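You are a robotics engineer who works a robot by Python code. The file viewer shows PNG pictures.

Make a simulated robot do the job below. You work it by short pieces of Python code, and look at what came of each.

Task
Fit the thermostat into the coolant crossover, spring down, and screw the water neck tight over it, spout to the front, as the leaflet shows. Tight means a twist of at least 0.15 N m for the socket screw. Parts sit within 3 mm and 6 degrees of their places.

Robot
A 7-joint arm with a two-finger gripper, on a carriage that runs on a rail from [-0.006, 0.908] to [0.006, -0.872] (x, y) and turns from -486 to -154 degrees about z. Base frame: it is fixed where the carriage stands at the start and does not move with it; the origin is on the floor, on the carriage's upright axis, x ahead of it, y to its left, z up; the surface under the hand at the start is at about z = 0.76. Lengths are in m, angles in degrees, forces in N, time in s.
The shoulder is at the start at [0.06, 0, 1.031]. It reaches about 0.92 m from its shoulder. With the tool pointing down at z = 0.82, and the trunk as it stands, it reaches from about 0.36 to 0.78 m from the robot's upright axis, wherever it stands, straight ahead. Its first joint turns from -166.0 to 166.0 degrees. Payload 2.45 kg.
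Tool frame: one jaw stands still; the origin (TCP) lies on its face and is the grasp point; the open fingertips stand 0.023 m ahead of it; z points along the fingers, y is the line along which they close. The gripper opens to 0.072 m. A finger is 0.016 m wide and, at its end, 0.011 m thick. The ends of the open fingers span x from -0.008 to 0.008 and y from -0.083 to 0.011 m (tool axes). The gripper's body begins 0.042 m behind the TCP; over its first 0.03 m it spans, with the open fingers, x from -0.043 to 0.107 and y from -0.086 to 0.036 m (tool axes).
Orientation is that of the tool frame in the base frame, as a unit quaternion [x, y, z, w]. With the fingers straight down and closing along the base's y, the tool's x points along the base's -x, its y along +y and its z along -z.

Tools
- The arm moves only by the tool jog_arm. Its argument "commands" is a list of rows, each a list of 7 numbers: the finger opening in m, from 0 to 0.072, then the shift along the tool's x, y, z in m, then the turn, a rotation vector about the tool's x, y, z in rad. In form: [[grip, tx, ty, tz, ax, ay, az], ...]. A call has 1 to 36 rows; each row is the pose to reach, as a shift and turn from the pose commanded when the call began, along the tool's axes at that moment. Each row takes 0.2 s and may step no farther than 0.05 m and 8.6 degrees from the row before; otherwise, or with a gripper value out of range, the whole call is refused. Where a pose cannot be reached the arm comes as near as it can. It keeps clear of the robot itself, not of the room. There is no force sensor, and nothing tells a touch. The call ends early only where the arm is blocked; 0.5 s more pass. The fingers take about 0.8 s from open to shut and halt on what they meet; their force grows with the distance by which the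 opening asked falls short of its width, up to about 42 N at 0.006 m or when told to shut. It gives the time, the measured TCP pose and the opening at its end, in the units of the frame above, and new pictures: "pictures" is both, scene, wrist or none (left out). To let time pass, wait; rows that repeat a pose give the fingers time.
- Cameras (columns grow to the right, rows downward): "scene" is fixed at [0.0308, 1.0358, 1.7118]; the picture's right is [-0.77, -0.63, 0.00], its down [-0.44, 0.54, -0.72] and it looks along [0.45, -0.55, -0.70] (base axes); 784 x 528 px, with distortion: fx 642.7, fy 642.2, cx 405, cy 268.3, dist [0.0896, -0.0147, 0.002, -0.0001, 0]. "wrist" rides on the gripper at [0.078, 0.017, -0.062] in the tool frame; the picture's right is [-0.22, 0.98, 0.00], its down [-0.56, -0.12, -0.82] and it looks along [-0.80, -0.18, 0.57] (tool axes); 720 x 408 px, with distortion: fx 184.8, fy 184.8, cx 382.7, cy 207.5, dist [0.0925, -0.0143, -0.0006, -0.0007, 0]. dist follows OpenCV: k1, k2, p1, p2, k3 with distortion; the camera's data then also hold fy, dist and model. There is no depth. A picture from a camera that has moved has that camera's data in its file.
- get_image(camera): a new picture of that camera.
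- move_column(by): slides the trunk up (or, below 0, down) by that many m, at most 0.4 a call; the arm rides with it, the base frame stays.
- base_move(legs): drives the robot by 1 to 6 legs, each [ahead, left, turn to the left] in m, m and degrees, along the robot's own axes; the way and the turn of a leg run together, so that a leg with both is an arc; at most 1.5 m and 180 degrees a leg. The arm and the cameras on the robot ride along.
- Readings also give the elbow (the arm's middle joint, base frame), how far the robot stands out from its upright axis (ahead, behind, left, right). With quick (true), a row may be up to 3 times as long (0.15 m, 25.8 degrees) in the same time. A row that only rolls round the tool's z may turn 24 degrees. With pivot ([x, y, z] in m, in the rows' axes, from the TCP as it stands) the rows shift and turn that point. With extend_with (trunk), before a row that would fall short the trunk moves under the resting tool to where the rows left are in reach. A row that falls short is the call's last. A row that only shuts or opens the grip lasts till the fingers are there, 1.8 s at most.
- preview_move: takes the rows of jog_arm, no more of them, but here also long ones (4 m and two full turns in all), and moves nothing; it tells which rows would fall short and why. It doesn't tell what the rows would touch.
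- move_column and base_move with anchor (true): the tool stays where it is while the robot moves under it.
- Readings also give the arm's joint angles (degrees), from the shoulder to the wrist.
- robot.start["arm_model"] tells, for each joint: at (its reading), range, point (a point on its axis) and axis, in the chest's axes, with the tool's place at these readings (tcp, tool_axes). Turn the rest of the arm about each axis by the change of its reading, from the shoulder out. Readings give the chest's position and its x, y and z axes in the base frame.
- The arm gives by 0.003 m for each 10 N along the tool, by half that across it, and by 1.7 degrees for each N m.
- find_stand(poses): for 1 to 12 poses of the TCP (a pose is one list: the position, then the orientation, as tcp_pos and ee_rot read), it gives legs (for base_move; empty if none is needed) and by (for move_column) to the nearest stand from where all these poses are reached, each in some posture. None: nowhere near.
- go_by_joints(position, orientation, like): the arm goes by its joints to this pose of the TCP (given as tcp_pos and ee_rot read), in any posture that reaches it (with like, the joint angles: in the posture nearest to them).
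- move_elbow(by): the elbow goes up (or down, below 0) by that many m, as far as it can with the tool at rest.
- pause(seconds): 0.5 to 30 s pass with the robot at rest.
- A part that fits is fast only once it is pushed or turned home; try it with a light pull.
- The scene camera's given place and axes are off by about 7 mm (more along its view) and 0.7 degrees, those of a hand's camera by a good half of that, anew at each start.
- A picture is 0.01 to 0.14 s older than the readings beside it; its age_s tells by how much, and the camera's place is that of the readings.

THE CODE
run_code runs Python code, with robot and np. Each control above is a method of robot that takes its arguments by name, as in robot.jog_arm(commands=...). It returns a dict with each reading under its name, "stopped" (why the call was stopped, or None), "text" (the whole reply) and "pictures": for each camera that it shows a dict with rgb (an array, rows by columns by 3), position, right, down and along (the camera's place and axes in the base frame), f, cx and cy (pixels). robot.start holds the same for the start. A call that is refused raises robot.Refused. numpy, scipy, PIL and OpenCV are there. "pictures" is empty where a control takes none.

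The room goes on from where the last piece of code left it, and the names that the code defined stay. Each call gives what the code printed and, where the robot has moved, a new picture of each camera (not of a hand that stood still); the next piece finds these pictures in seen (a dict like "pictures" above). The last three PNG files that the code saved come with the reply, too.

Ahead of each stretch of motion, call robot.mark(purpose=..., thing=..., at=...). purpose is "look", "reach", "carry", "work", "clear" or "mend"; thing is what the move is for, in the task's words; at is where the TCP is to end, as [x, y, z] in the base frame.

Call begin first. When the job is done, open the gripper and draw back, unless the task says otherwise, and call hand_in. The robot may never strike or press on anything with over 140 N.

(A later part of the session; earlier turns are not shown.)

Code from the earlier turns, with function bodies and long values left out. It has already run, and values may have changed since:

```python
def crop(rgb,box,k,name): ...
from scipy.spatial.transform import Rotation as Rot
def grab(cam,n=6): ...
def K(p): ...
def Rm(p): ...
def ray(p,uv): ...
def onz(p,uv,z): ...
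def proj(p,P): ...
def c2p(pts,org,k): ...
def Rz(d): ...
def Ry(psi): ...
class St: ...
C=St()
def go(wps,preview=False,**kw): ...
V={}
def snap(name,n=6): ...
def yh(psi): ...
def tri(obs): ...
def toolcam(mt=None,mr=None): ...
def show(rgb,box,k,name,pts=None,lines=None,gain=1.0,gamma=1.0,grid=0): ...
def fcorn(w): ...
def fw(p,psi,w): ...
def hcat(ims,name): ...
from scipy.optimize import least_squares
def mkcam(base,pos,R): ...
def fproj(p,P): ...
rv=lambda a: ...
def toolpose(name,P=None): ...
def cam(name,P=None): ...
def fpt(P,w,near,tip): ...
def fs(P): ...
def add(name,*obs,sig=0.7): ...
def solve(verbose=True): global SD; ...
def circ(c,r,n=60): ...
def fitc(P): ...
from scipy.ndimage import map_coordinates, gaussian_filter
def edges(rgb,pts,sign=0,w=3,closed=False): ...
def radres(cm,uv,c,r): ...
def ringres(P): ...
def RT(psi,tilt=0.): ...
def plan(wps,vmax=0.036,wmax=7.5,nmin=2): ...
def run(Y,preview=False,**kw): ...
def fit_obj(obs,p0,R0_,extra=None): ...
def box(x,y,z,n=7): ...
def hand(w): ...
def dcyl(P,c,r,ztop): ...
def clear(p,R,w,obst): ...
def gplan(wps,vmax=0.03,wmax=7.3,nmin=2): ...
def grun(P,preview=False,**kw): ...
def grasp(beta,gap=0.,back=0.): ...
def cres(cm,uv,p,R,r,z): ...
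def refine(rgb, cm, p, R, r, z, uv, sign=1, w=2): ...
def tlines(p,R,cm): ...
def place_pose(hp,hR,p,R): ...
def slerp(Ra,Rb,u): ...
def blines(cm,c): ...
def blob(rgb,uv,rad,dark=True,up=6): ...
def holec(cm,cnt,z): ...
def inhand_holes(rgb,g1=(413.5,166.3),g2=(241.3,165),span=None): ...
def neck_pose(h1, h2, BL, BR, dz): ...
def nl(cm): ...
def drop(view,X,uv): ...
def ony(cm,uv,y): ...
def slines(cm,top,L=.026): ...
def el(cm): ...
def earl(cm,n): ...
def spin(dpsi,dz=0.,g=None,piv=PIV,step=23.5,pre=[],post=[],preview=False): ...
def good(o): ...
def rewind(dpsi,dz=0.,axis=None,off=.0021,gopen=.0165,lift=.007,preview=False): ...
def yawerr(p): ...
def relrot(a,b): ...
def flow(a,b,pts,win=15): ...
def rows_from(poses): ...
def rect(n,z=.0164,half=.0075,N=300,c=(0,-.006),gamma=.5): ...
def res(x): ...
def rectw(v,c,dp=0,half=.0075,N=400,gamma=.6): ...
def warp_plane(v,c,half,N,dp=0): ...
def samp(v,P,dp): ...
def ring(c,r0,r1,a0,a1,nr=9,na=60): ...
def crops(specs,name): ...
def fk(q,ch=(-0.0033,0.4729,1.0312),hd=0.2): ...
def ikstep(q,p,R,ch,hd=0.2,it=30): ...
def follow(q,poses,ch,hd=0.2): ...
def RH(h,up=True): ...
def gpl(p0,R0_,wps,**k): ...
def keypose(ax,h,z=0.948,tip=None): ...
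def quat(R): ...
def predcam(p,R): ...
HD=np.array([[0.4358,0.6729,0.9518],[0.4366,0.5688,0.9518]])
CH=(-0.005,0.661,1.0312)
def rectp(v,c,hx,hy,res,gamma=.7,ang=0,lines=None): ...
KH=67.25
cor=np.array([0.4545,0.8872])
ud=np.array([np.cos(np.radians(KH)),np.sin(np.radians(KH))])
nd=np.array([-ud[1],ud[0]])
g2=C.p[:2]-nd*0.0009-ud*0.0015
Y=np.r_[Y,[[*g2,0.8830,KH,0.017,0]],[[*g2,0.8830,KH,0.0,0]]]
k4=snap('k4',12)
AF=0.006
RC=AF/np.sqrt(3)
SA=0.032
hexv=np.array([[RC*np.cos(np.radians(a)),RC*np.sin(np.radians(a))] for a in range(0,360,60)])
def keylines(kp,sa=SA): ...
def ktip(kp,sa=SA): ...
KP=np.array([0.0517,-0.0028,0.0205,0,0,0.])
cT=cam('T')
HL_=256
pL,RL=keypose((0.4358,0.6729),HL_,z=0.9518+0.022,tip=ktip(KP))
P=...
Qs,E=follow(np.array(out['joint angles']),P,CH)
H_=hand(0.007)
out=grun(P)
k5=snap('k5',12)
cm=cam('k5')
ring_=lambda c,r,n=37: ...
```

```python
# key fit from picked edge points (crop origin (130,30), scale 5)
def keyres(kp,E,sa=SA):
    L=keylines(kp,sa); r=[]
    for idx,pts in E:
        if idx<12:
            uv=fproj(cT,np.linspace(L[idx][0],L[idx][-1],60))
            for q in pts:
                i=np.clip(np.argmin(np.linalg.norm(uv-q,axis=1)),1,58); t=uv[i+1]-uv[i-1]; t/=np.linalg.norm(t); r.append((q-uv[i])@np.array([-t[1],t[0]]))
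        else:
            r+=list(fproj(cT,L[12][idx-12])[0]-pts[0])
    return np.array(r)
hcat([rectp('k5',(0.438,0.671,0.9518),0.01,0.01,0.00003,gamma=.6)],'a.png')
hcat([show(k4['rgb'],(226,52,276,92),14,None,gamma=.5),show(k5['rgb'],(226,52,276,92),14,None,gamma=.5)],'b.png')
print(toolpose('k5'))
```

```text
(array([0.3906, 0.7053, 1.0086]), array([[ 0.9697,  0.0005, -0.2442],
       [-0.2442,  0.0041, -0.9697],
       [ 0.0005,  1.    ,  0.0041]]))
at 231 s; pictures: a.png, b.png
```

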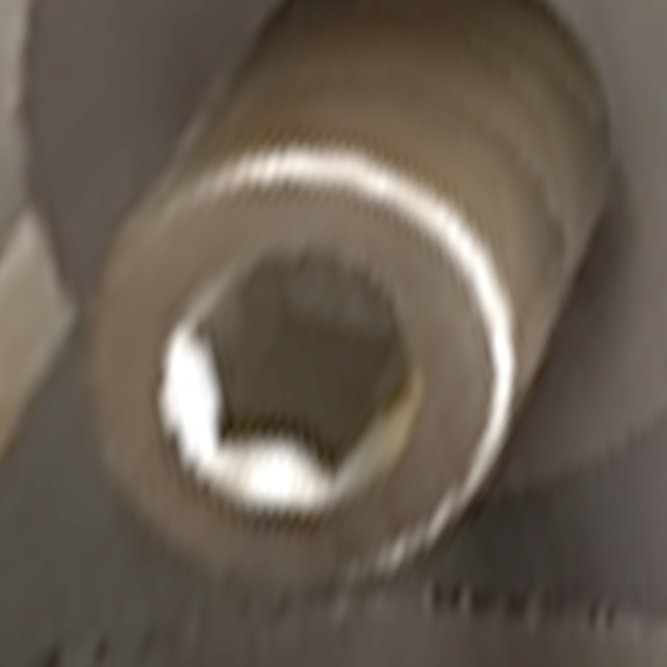

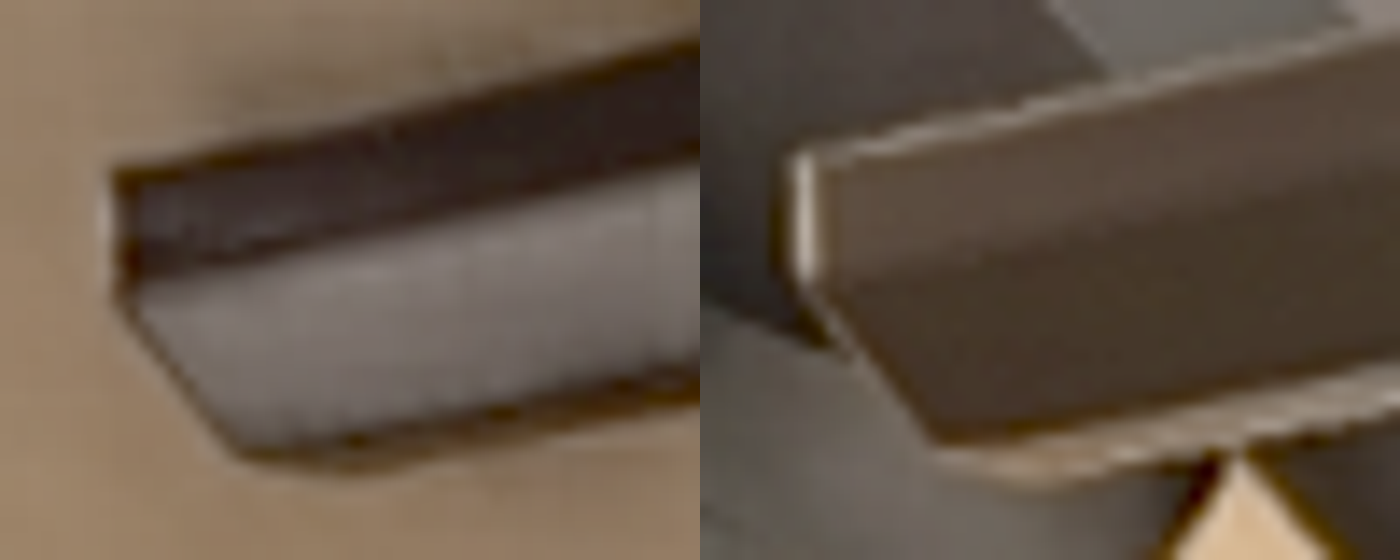

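```python
tv=c2p([(95,152),(100,290),(232,445),(345,488)],(226,52),14)
def fittip(tv,ytip):
    def f(x):
        P=np.array([[x[0]+a*x[2],ytip,x[1]+z*x[2]] for a,z in hexv[[0,5,4,3]]]); return (fproj(cT,P)-tv).ravel()
    r=least_squares(f,[0.052,0.02,1.],x_scale=[1e-3,1e-3,.1]); return r.x,np.round(r.fun,2)
for yt in [-0.0345,-0.035,-0.0355,-0.036]: print(yt,fittip(tv,yt))
TIP=np.array([fittip(tv,-0.0350)[0][0],-0.0350,fittip(tv,-0.0350)[0][1]]); print(TIP)
def headtop(v,c0,z=0.9518):
    p,R=toolpose(v); return p+R@TIP
sock=np.array([0.437,0.6698,0.9518])
print('tip now',headtop('k5',None),'cmd-frame',C.p+C.R@TIP)
d=sock+[0,0,0.0025]-headtop('k5',None); print(d)
robot.mark(purpose='carry',thing='hex key',at=[float(x) for x in C.p+d])
out=grun(gplan([(C.p+d*[1,1,0.6],C.R,0),(C.p+d,C.R,0)],vmax=0.007))
k6=snap('k6',12)
show(k6['rgb'],(190,40,300,110),11,'a.png',gamma=.6)
rectp('k6',sock,0.01,0.01,0.00003,gamma=.6,lines=[ring_(sock,0.0065),ring_(sock,0.0037)]).save('b.png')
```

```text
-0.0345 (array([0.0523, 0.0202, 1.0257]), array([-0.21, -0.27,  0.44,  0.01,  0.19,  0.86, -0.46, -0.6 ]))
-0.035 (array([0.0521, 0.0209, 1.0348]), array([-0.21, -0.27,  0.44,  0.01,  0.19,  0.86, -0.46, -0.6 ]))
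-0.0355 (array([0.0519, 0.0216, 1.0439]), array([-0.21, -0.27,  0.44,  0.01,  0.19,  0.86, -0.46, -0.6 ]))
-0.036 (array([0.0518, 0.0224, 1.053 ]), array([-0.21, -0.27,  0.44,  0.01,  0.19,  0.86, -0.46, -0.6 ]))
[ 0.0521 -0.035   0.0209]
tip now [0.436  0.6721 0.9737] cmd-frame [0.4361 0.6724 0.9736]
[ 0.001  -0.0023 -0.0194]
rows 4 t 231.9 cmd [0.3916 0.703  0.9892] -240.95 err mm [-0.9  2.8 -0.7] deg [-0.    0.    0.03] w 0.0073 j [-37.1, 45.7, -9.4, 119.3, -85.3, 118.6, -145.7] stopped None
at 232 s; pictures: scene, wrist, a.png, b.png
```

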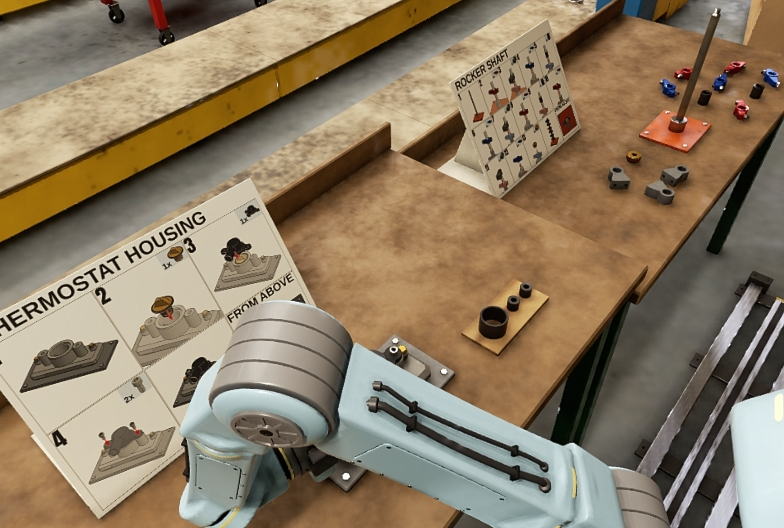

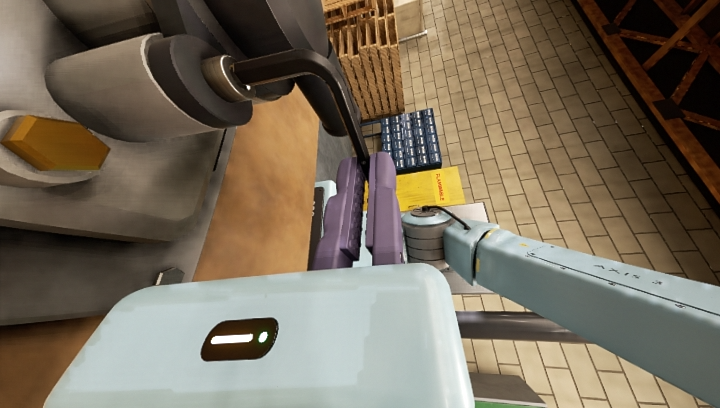

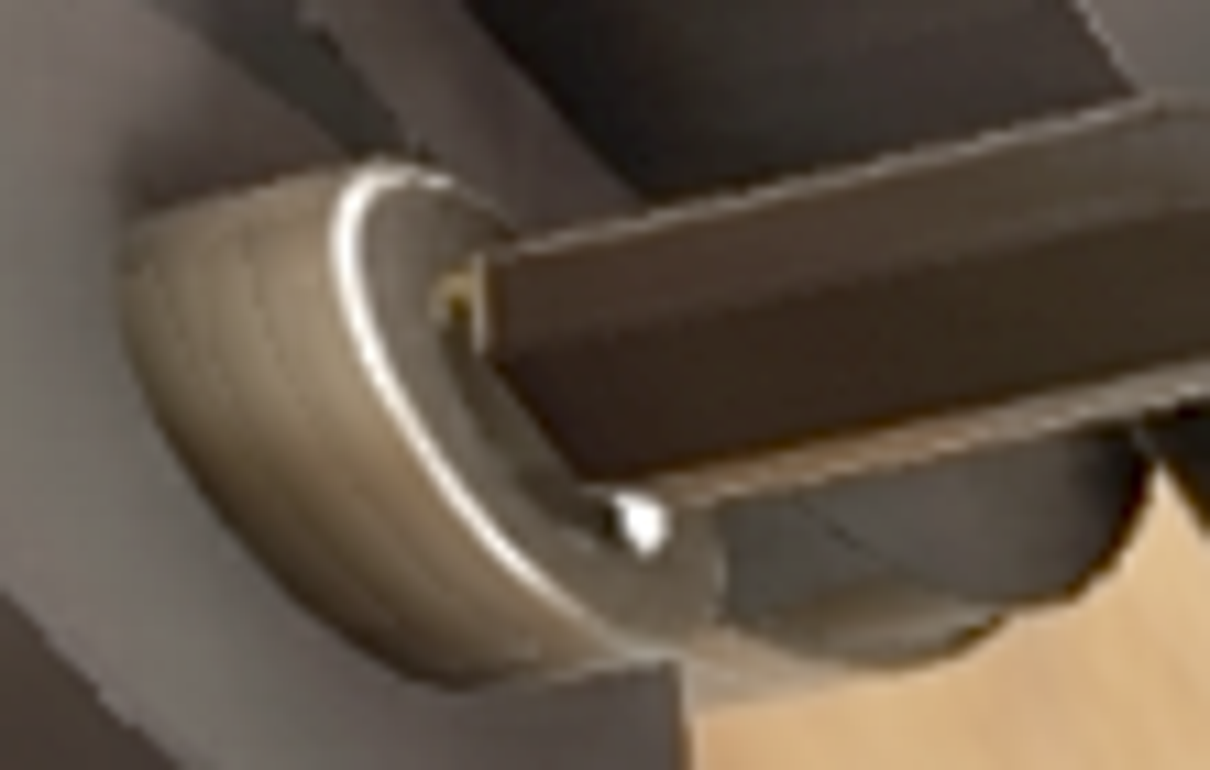

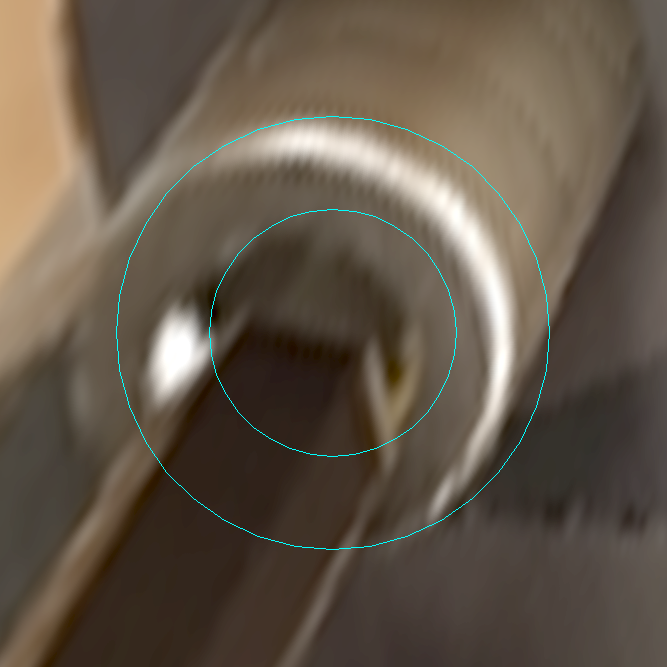

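```python
d=np.array([-0.0011,-0.0003,-0.0033]); p0=C.p.copy()
out=grun([(0,p0+d*[1,1,0.1],C.R),(0,p0+d*[1,1,0.5],C.R),(0,p0+d,C.R)])
k7=snap('k7',12)
show(k7['rgb'],(190,40,300,110),11,'a.png',gamma=.6)
rectp('k7',sock,0.01,0.01,0.00003,gamma=.6).save('b.png')
```

```text
rows 3 t 232.7 cmd [0.3905 0.7027 0.9859] -240.95 err mm [ 0.3  2.6 -0.3] deg [-0.17 -0.06 -0.05] w 0.0073 j [-37.0, 46.0, -9.3, 119.3, -85.2, 118.4, -145.2] stopped None
at 233 s; pictures: scene, wrist, a.png, b.png
```

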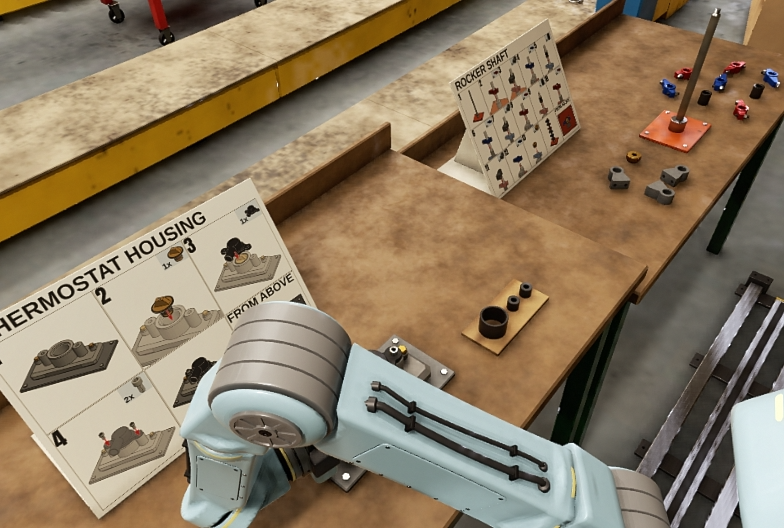

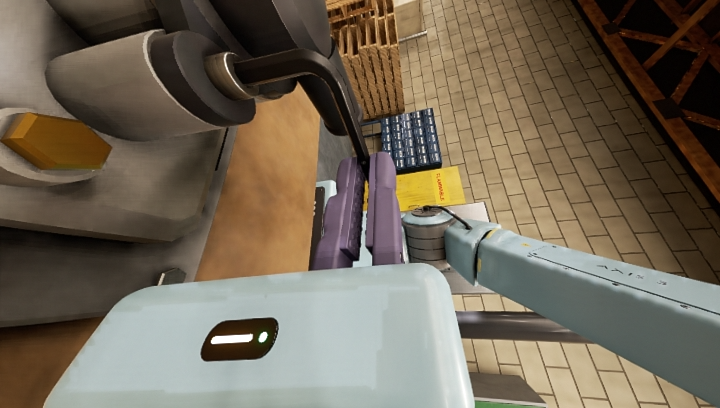

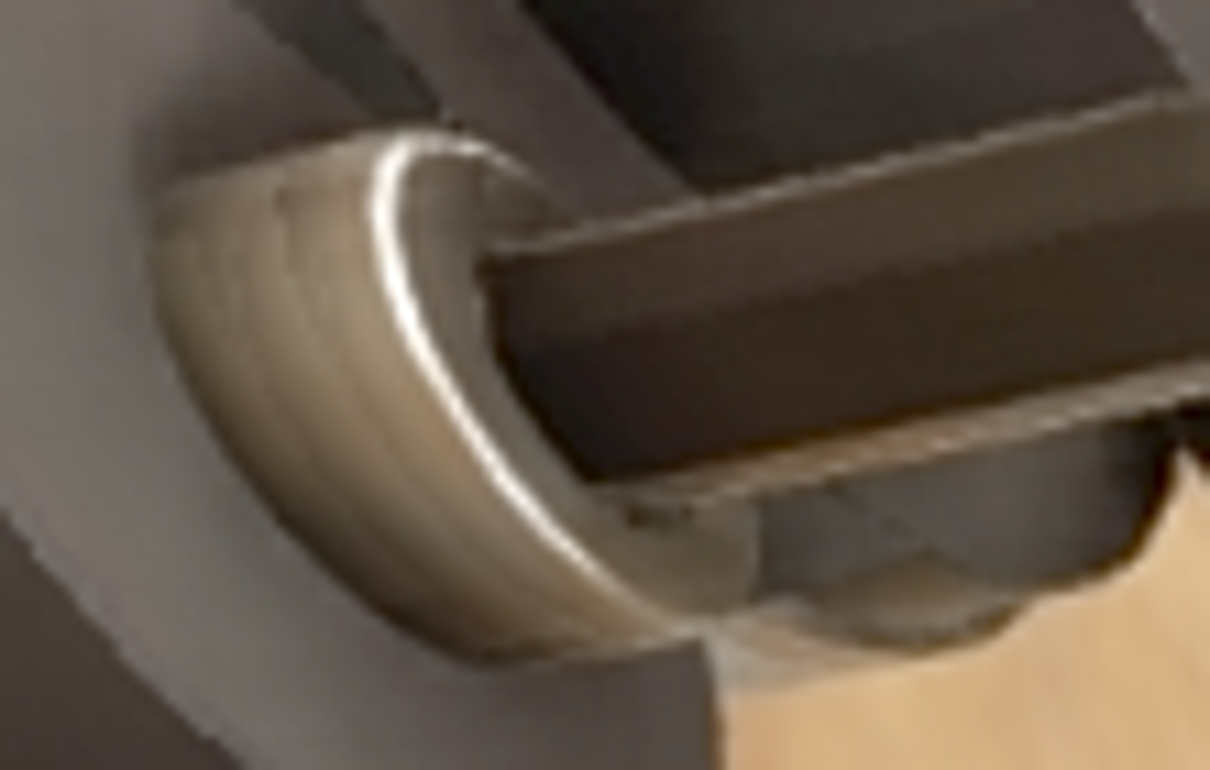

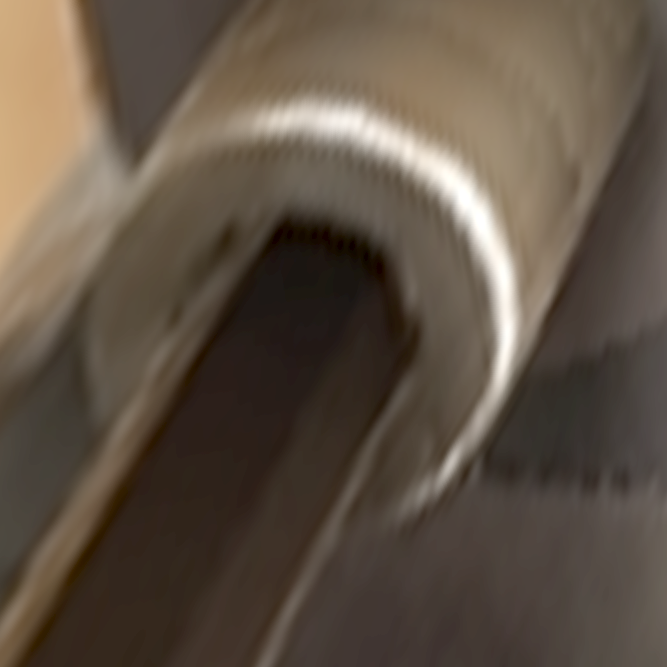

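```python
def rimfit(v,c0,z=0.9518,r0=0.0062,span=(-75,55),plot=False):
    """centre of the bright chamfer line on the near side of a screw head, in the plane z"""
    cm=cam(v); g=gaussian_filter(V[v]['rgb'].astype(float).mean(2),0.5); c=np.array(c0[:2],float)
    for it in range(3):
        a0=np.degrees(np.arctan2(*(cm['position'][:2]-c)[::-1])); A=np.radians(a0+np.linspace(span[0],span[1],40)); rr=np.linspace(r0-0.0014,r0+0.0016,61); Q=[]
        for a in A:
            P=np.c_[c[0]+rr*np.cos(a),c[1]+rr*np.sin(a),np.full(len(rr),z)]; uv=fproj(cm,P); s=map_coordinates(g,[uv[:,1],uv[:,0]],order=3,mode='nearest')
            w=np.clip(s-(s.max()+np.median(s))/2,0,None); Q.append((P[:,:2]*w[:,None]).sum(0)/w.sum())
        Q=np.array(Q); r=least_squares(lambda x:(np.linalg.norm(Q-x,axis=1)-r0)*1e3,c,loss='soft_l1',f_scale=0.1,x_scale=1e-3); c=r.x
    rf=least_squares(lambda x:(np.linalg.norm(Q-x[:2],axis=1)-x[2])*1e3,[*c,r0],loss='soft_l1',f_scale=0.1,x_scale=1e-3)
    return c,r.fun.std(),rf.x
def offs(v,c0):
    c,sd,rf=rimfit(v,c0,z=0.9515); cm=cam(v); p,R=toolpose(v); t=p+R@TIP
    ta=onz(cm,fproj(cm,[t]),0.9515)[0][:2]; e=c-cm['position'][:2]; el=(cm['position'][2]-0.9515)/np.linalg.norm(e); e/=np.linalg.norm(e); n=np.array([-e[1],e[0]])
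    print(v,'head',np.round(c,4),'sd',round(sd,2),'free',np.round(rf,4),'tip',np.round(t,4),'along mm',round((ta-c)@e*1e3,2),'left mm',round((ta-c)@n*1e3,2),'tan el',round(el,3),'e',np.round(e,2))
    return c,e,n
for v,c0 in [('k5',(0.437,0.670)),('k6',(0.436,0.669)),('k7',(0.436,0.670))]: offs(v,c0)
```

```text
k5 head [0.4368 0.6696] sd 0.04 free [0.4369 0.6697 0.0061] tip [0.436  0.6721 0.9737] along mm 31.08 left mm -2.66 tan el 0.916 e [-0.45 -0.89]
k6 head [0.4357 0.669 ] sd 0.05 free [0.4356 0.669  0.0063] tip [0.4371 0.67   0.9542] along mm 2.39 left mm 0.75 tan el 0.694 e [-0.48 -0.88]
k7 head [0.4358 0.6697] sd 0.06 free [0.4358 0.6696 0.0063] tip [0.4361 0.6695 0.9512] along mm -0.39 left mm 0.29 tan el 0.671 e [-0.47 -0.88]
at 233 s; pictures: none, as the robot has not moved
```

```python
def about(tipw,h,g=0):
    R=RH(h); return (g,np.array(tipw)-R@TIP,R)
t0=C.p+C.R@TIP; nL=np.array([0.88,-0.47,0])
t1=t0-0.0003*nL
out=grun([about(t1-[0,0,0.0005],HL_-2),about(t1-[0,0,0.001],HL_-4),about(t1-[0,0,0.0013],HL_),about(t1-[0,0,0.0016],HL_+4),about(t1-[0,0,0.0018],HL_)])
k8=snap('k8',12); offs('k8',(0.436,0.670))
show(k8['rgb'],(190,40,300,110),11,'a.png',gamma=.6)
```

```text
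rows 5 t 234.8 cmd [0.3902 0.7028 0.9841] -90.0 err mm [-0.6  1.8 -1.3] deg [0.21 0.38 0.27] w 0.0073 j [-36.8, 46.2, -9.1, 119.5, -84.8, 117.5, -144.7] stopped None
k8 head [0.435  0.6694] sd 0.06 free [0.4349 0.6693 0.0064] tip [0.4358 0.6702 0.9488] along mm -5.01 left mm 0.25 tan el 0.641 e [-0.47 -0.88]
at 235 s; pictures: scene, wrist, a.png
```

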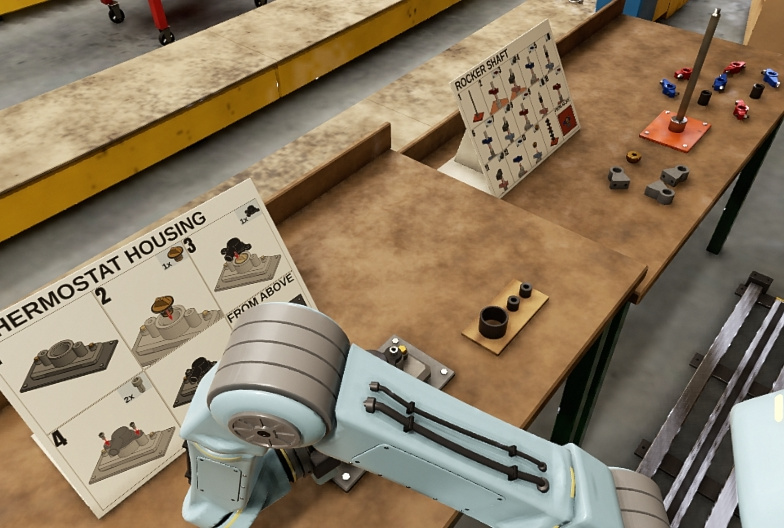

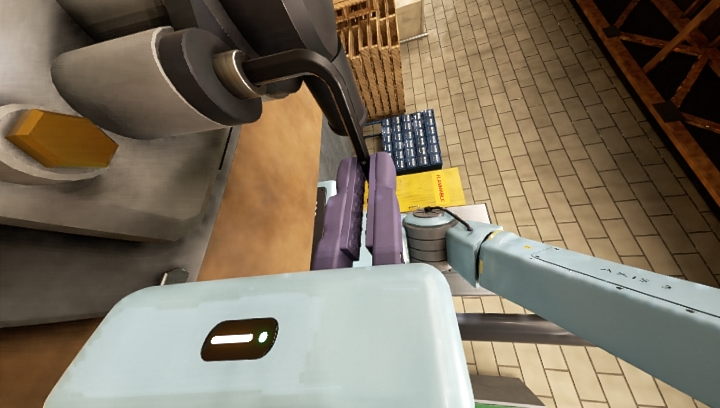

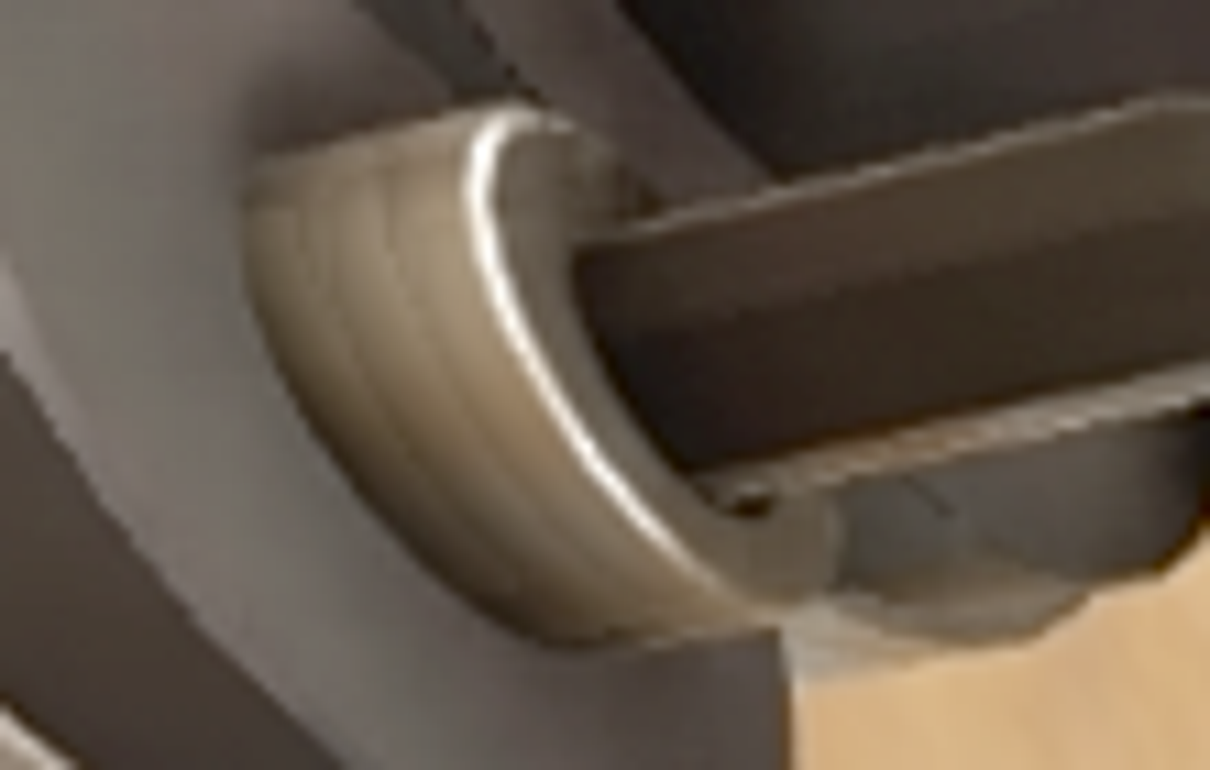

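```python
tL=C.p+C.R@TIP-[0,0,0.0008]
robot.mark(purpose='work',thing='socket screw',at=[float(x) for x in about(tL,HL_-8)[1]])
out=grun([about(tL,HL_-1),about(tL,HL_-3.5),about(tL,HL_-6),about(tL,HL_-8)])
k9=snap('k9',12); offs('k9',(0.435,0.6695))
kl=[fproj(cT,l) for i,l in enumerate(keylines(KP)) if i%6 in(0,3,5) and i<12]
hcat([show(V[v]['rgb'],(200,35,385,175),4,None,gamma=.6,lines=kl) for v in('k8','k9')],'a.png')
```

```text
rows 4 t 235.9 cmd [0.3953 0.7088 0.9833] -90.0 err mm [ 0.   2.1 -0.1] deg [0.14 0.3  0.16] w 0.0073 j [-36.1, 47.9, -11.0, 114.6, -81.9, 122.7, -150.5] stopped None
k9 head [0.4355 0.6701] sd 0.05 free [0.4355 0.6701 0.0062] tip [0.4357 0.67   0.9481] along mm -5.0 left mm 0.19 tan el 0.636 e [-0.59 -0.81]
at 236 s; pictures: scene, wrist, a.png
```

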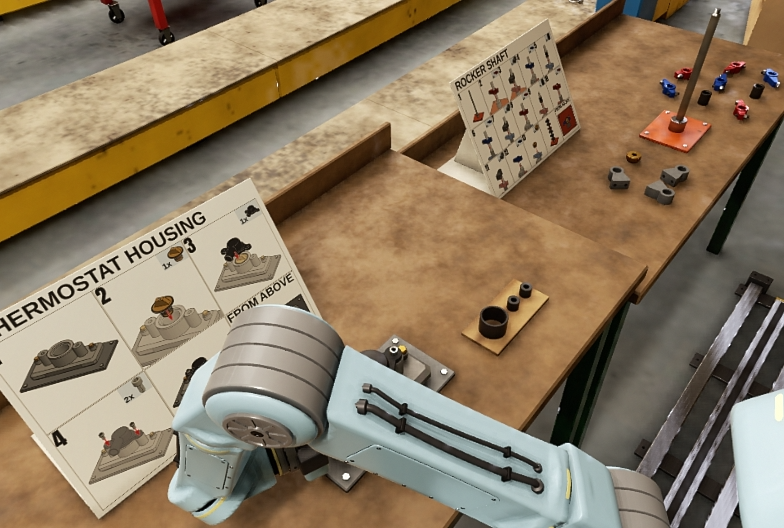

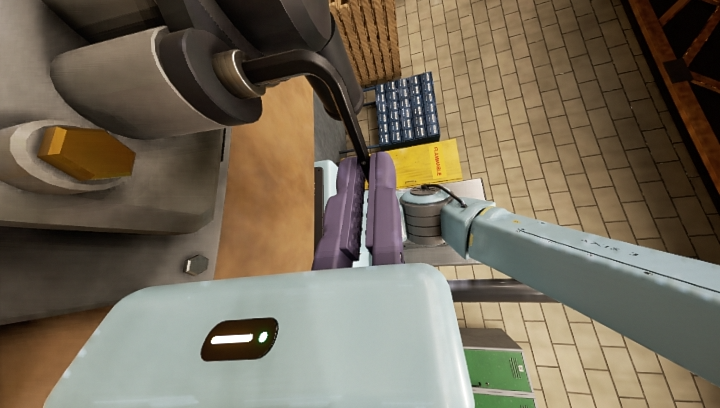

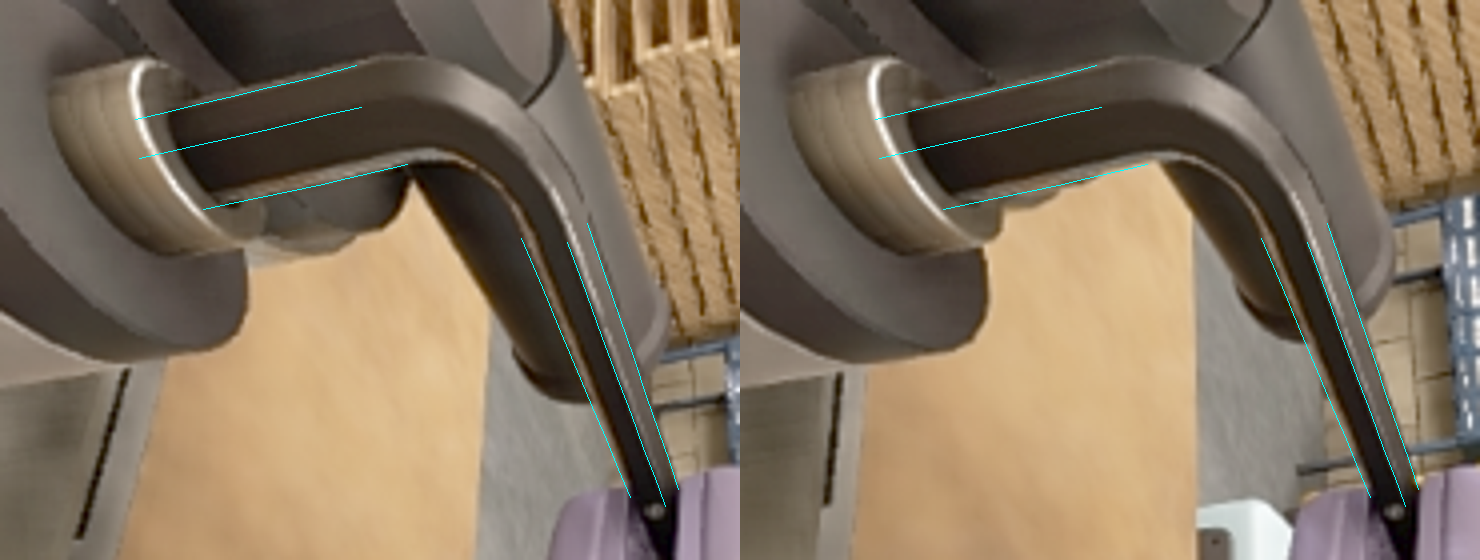

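```python
def load(v,c0):
    c,sd,rf=rimfit(v,c0,z=0.9515); cm=cam(v); p,R=toolpose(v); t=p+R@TIP
    ta=onz(cm,fproj(cm,[t]),0.9515)[0][:2]; e=c-cm['position'][:2]; e/=np.linalg.norm(e); n=np.array([-e[1],e[0]])
    return c,sd,(ta-c)@e*1e3,(ta-c)@n*1e3
hL=HL_-8; c0=(0.4355,0.6701)
for i in range(3):
    out=grun([about(tL,hL-2.5),about(tL,hL-4.5)]); hL-=4.5
    nm='kl%d'%i; snap(nm,8); c0,sd,al,lf=load(nm,c0); print(nm,hL,np.round(c0,4),round(sd,2),'along',round(al,2),'left',round(lf,2))
    if al>-4.2 or sd>0.2 or out['width']<0.005: break
hcat([show(V[v]['rgb'],(200,35,385,175),4,None,gamma=.6,lines=kl) for v in('k9',nm)],'a.png')
```

```text
rows 2 t 236.7 cmd [0.3984 0.7119 0.9833] -90.0 err mm [-0.9 -0.1  0.1] deg [0.26 0.02 0.1 ] w 0.0073 j [-35.5, 48.8, -12.2, 112.0, -80.3, 125.7, -153.6] stopped None
kl0 243.5 [0.4363 0.6719] 0.05 along -3.09 left 0.78
at 237 s; pictures: scene, wrist, a.png
```

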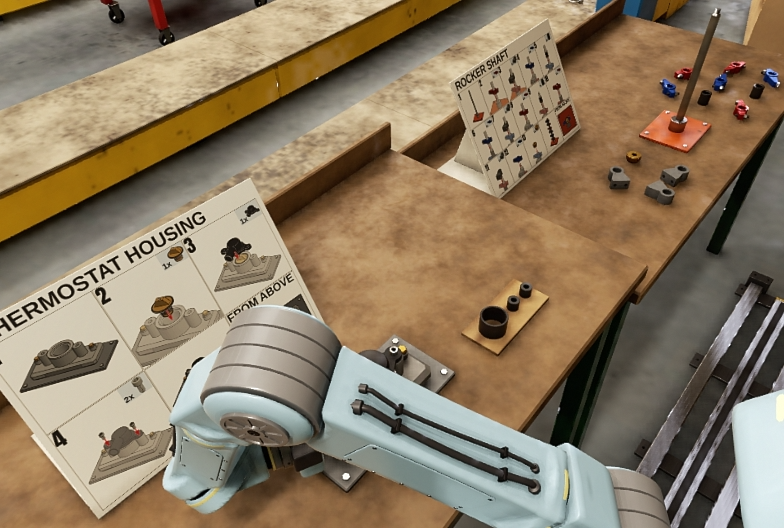

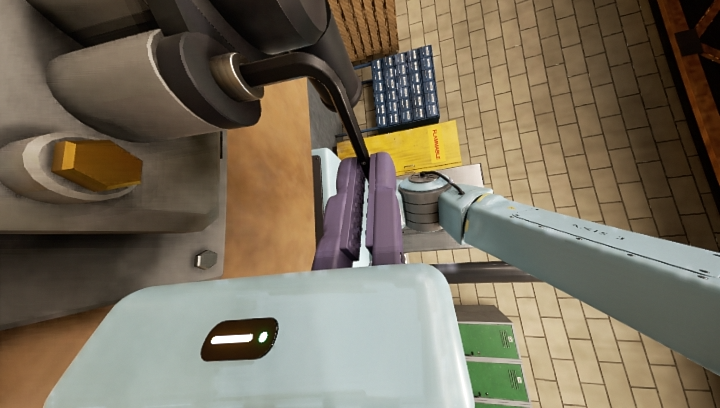

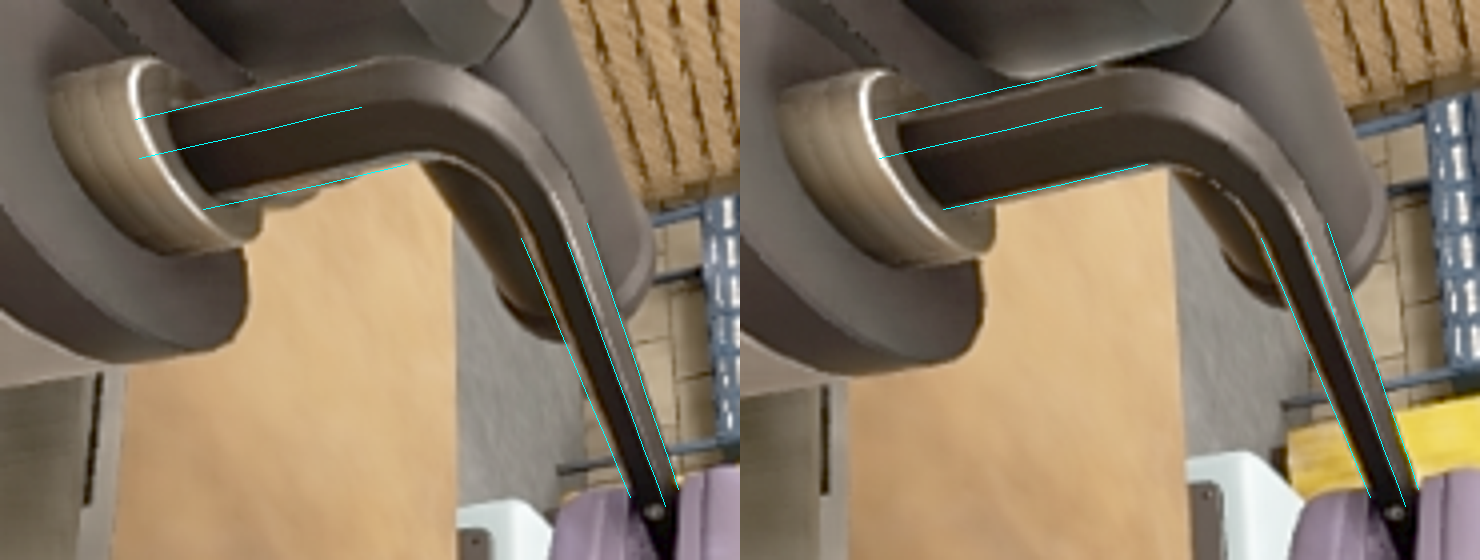

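```python
out=grun([about(tL,hL-1.5),about(tL,hL-1.5)]); hL-=1.5
nm='kl1'; snap(nm,8); c0,sd,al,lf=load(nm,c0); print(nm,hL,np.round(c0,4),round(sd,2),'along',round(al,2),'left',round(lf,2))
hcat([show(V[v]['rgb'],(200,35,385,175),4,None,gamma=.6,lines=kl) for v in('kl0',nm)],'a.png')
```

```text
rows 2 t 237.2 cmd [0.3995 0.7128 0.9833] -90.0 err mm [-1.8 -0.  -0.5] deg [0.06 0.24 0.08] w 0.0073 j [-35.3, 49.1, -12.6, 111.2, -80.1, 126.8, -154.7] stopped None
kl1 242.0 [0.4364 0.6721] 0.06 along -2.92 left 0.86
at 237 s; pictures: scene, wrist, a.png
```

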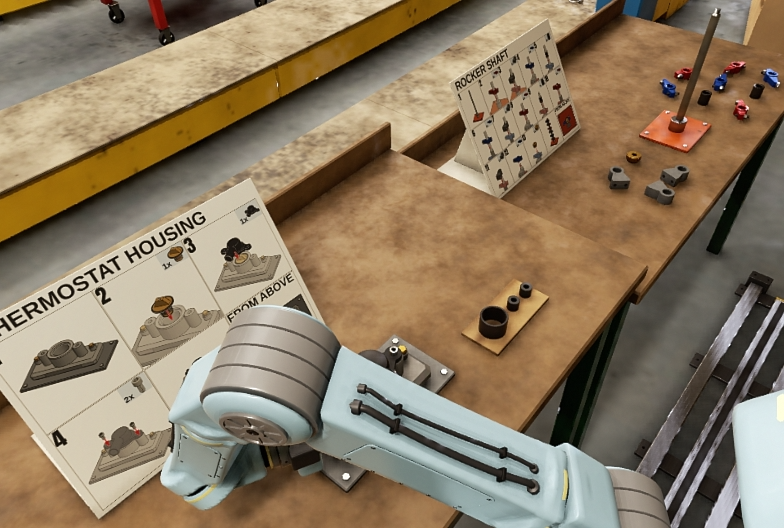

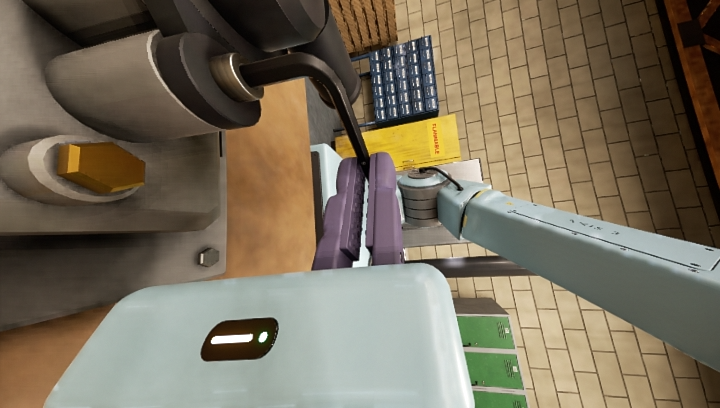

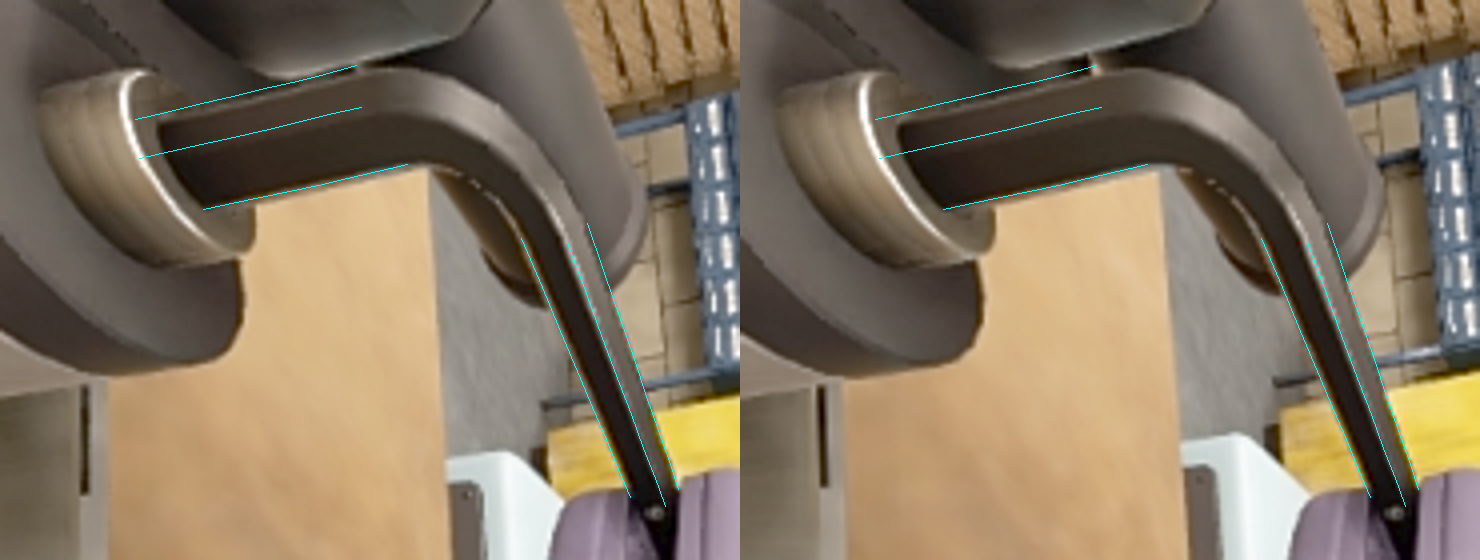

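```python
for i in range(2,4):
    out=grun([about(tL,hL-1.8),about(tL,hL-3)]); hL-=3
    nm='kl%d'%i; snap(nm,8); c0,sd,al,lf=load(nm,c0); print(nm,hL,np.round(c0,4),round(sd,2),'along',round(al,2),'left',round(lf,2))
    if al>-2.3 or sd>0.2 or out['width']<0.005: break
hcat([show(V[v]['rgb'],(200,35,385,175),4,None,gamma=.6,lines=kl) for v in('kl1',nm)],'a.png')
```

```text
rows 2 t 237.9 cmd [0.4018 0.7147 0.9833] -90.0 err mm [-2.4  0.4 -1. ] deg [-0.23  0.4   0.18] w 0.0073 j [-35.0, 49.9, -13.5, 109.6, -79.5, 129.0, -156.9] stopped None
kl2 239.0 [0.4367 0.6724] 0.05 along -2.48 left 0.98
rows 2 t 238.7 cmd [0.4042 0.7164 0.9833] -90.0 err mm [-2.7 -0.2 -0.6] deg [-0.06  0.36  0.1 ] w 0.0073 j [-34.6, 50.6, -14.4, 107.8, -78.8, 131.5, -159.1] stopped None
kl3 236.0 [0.4367 0.6722] 0.05 along -2.33 left 1.02
at 239 s; pictures: scene, wrist, a.png
```

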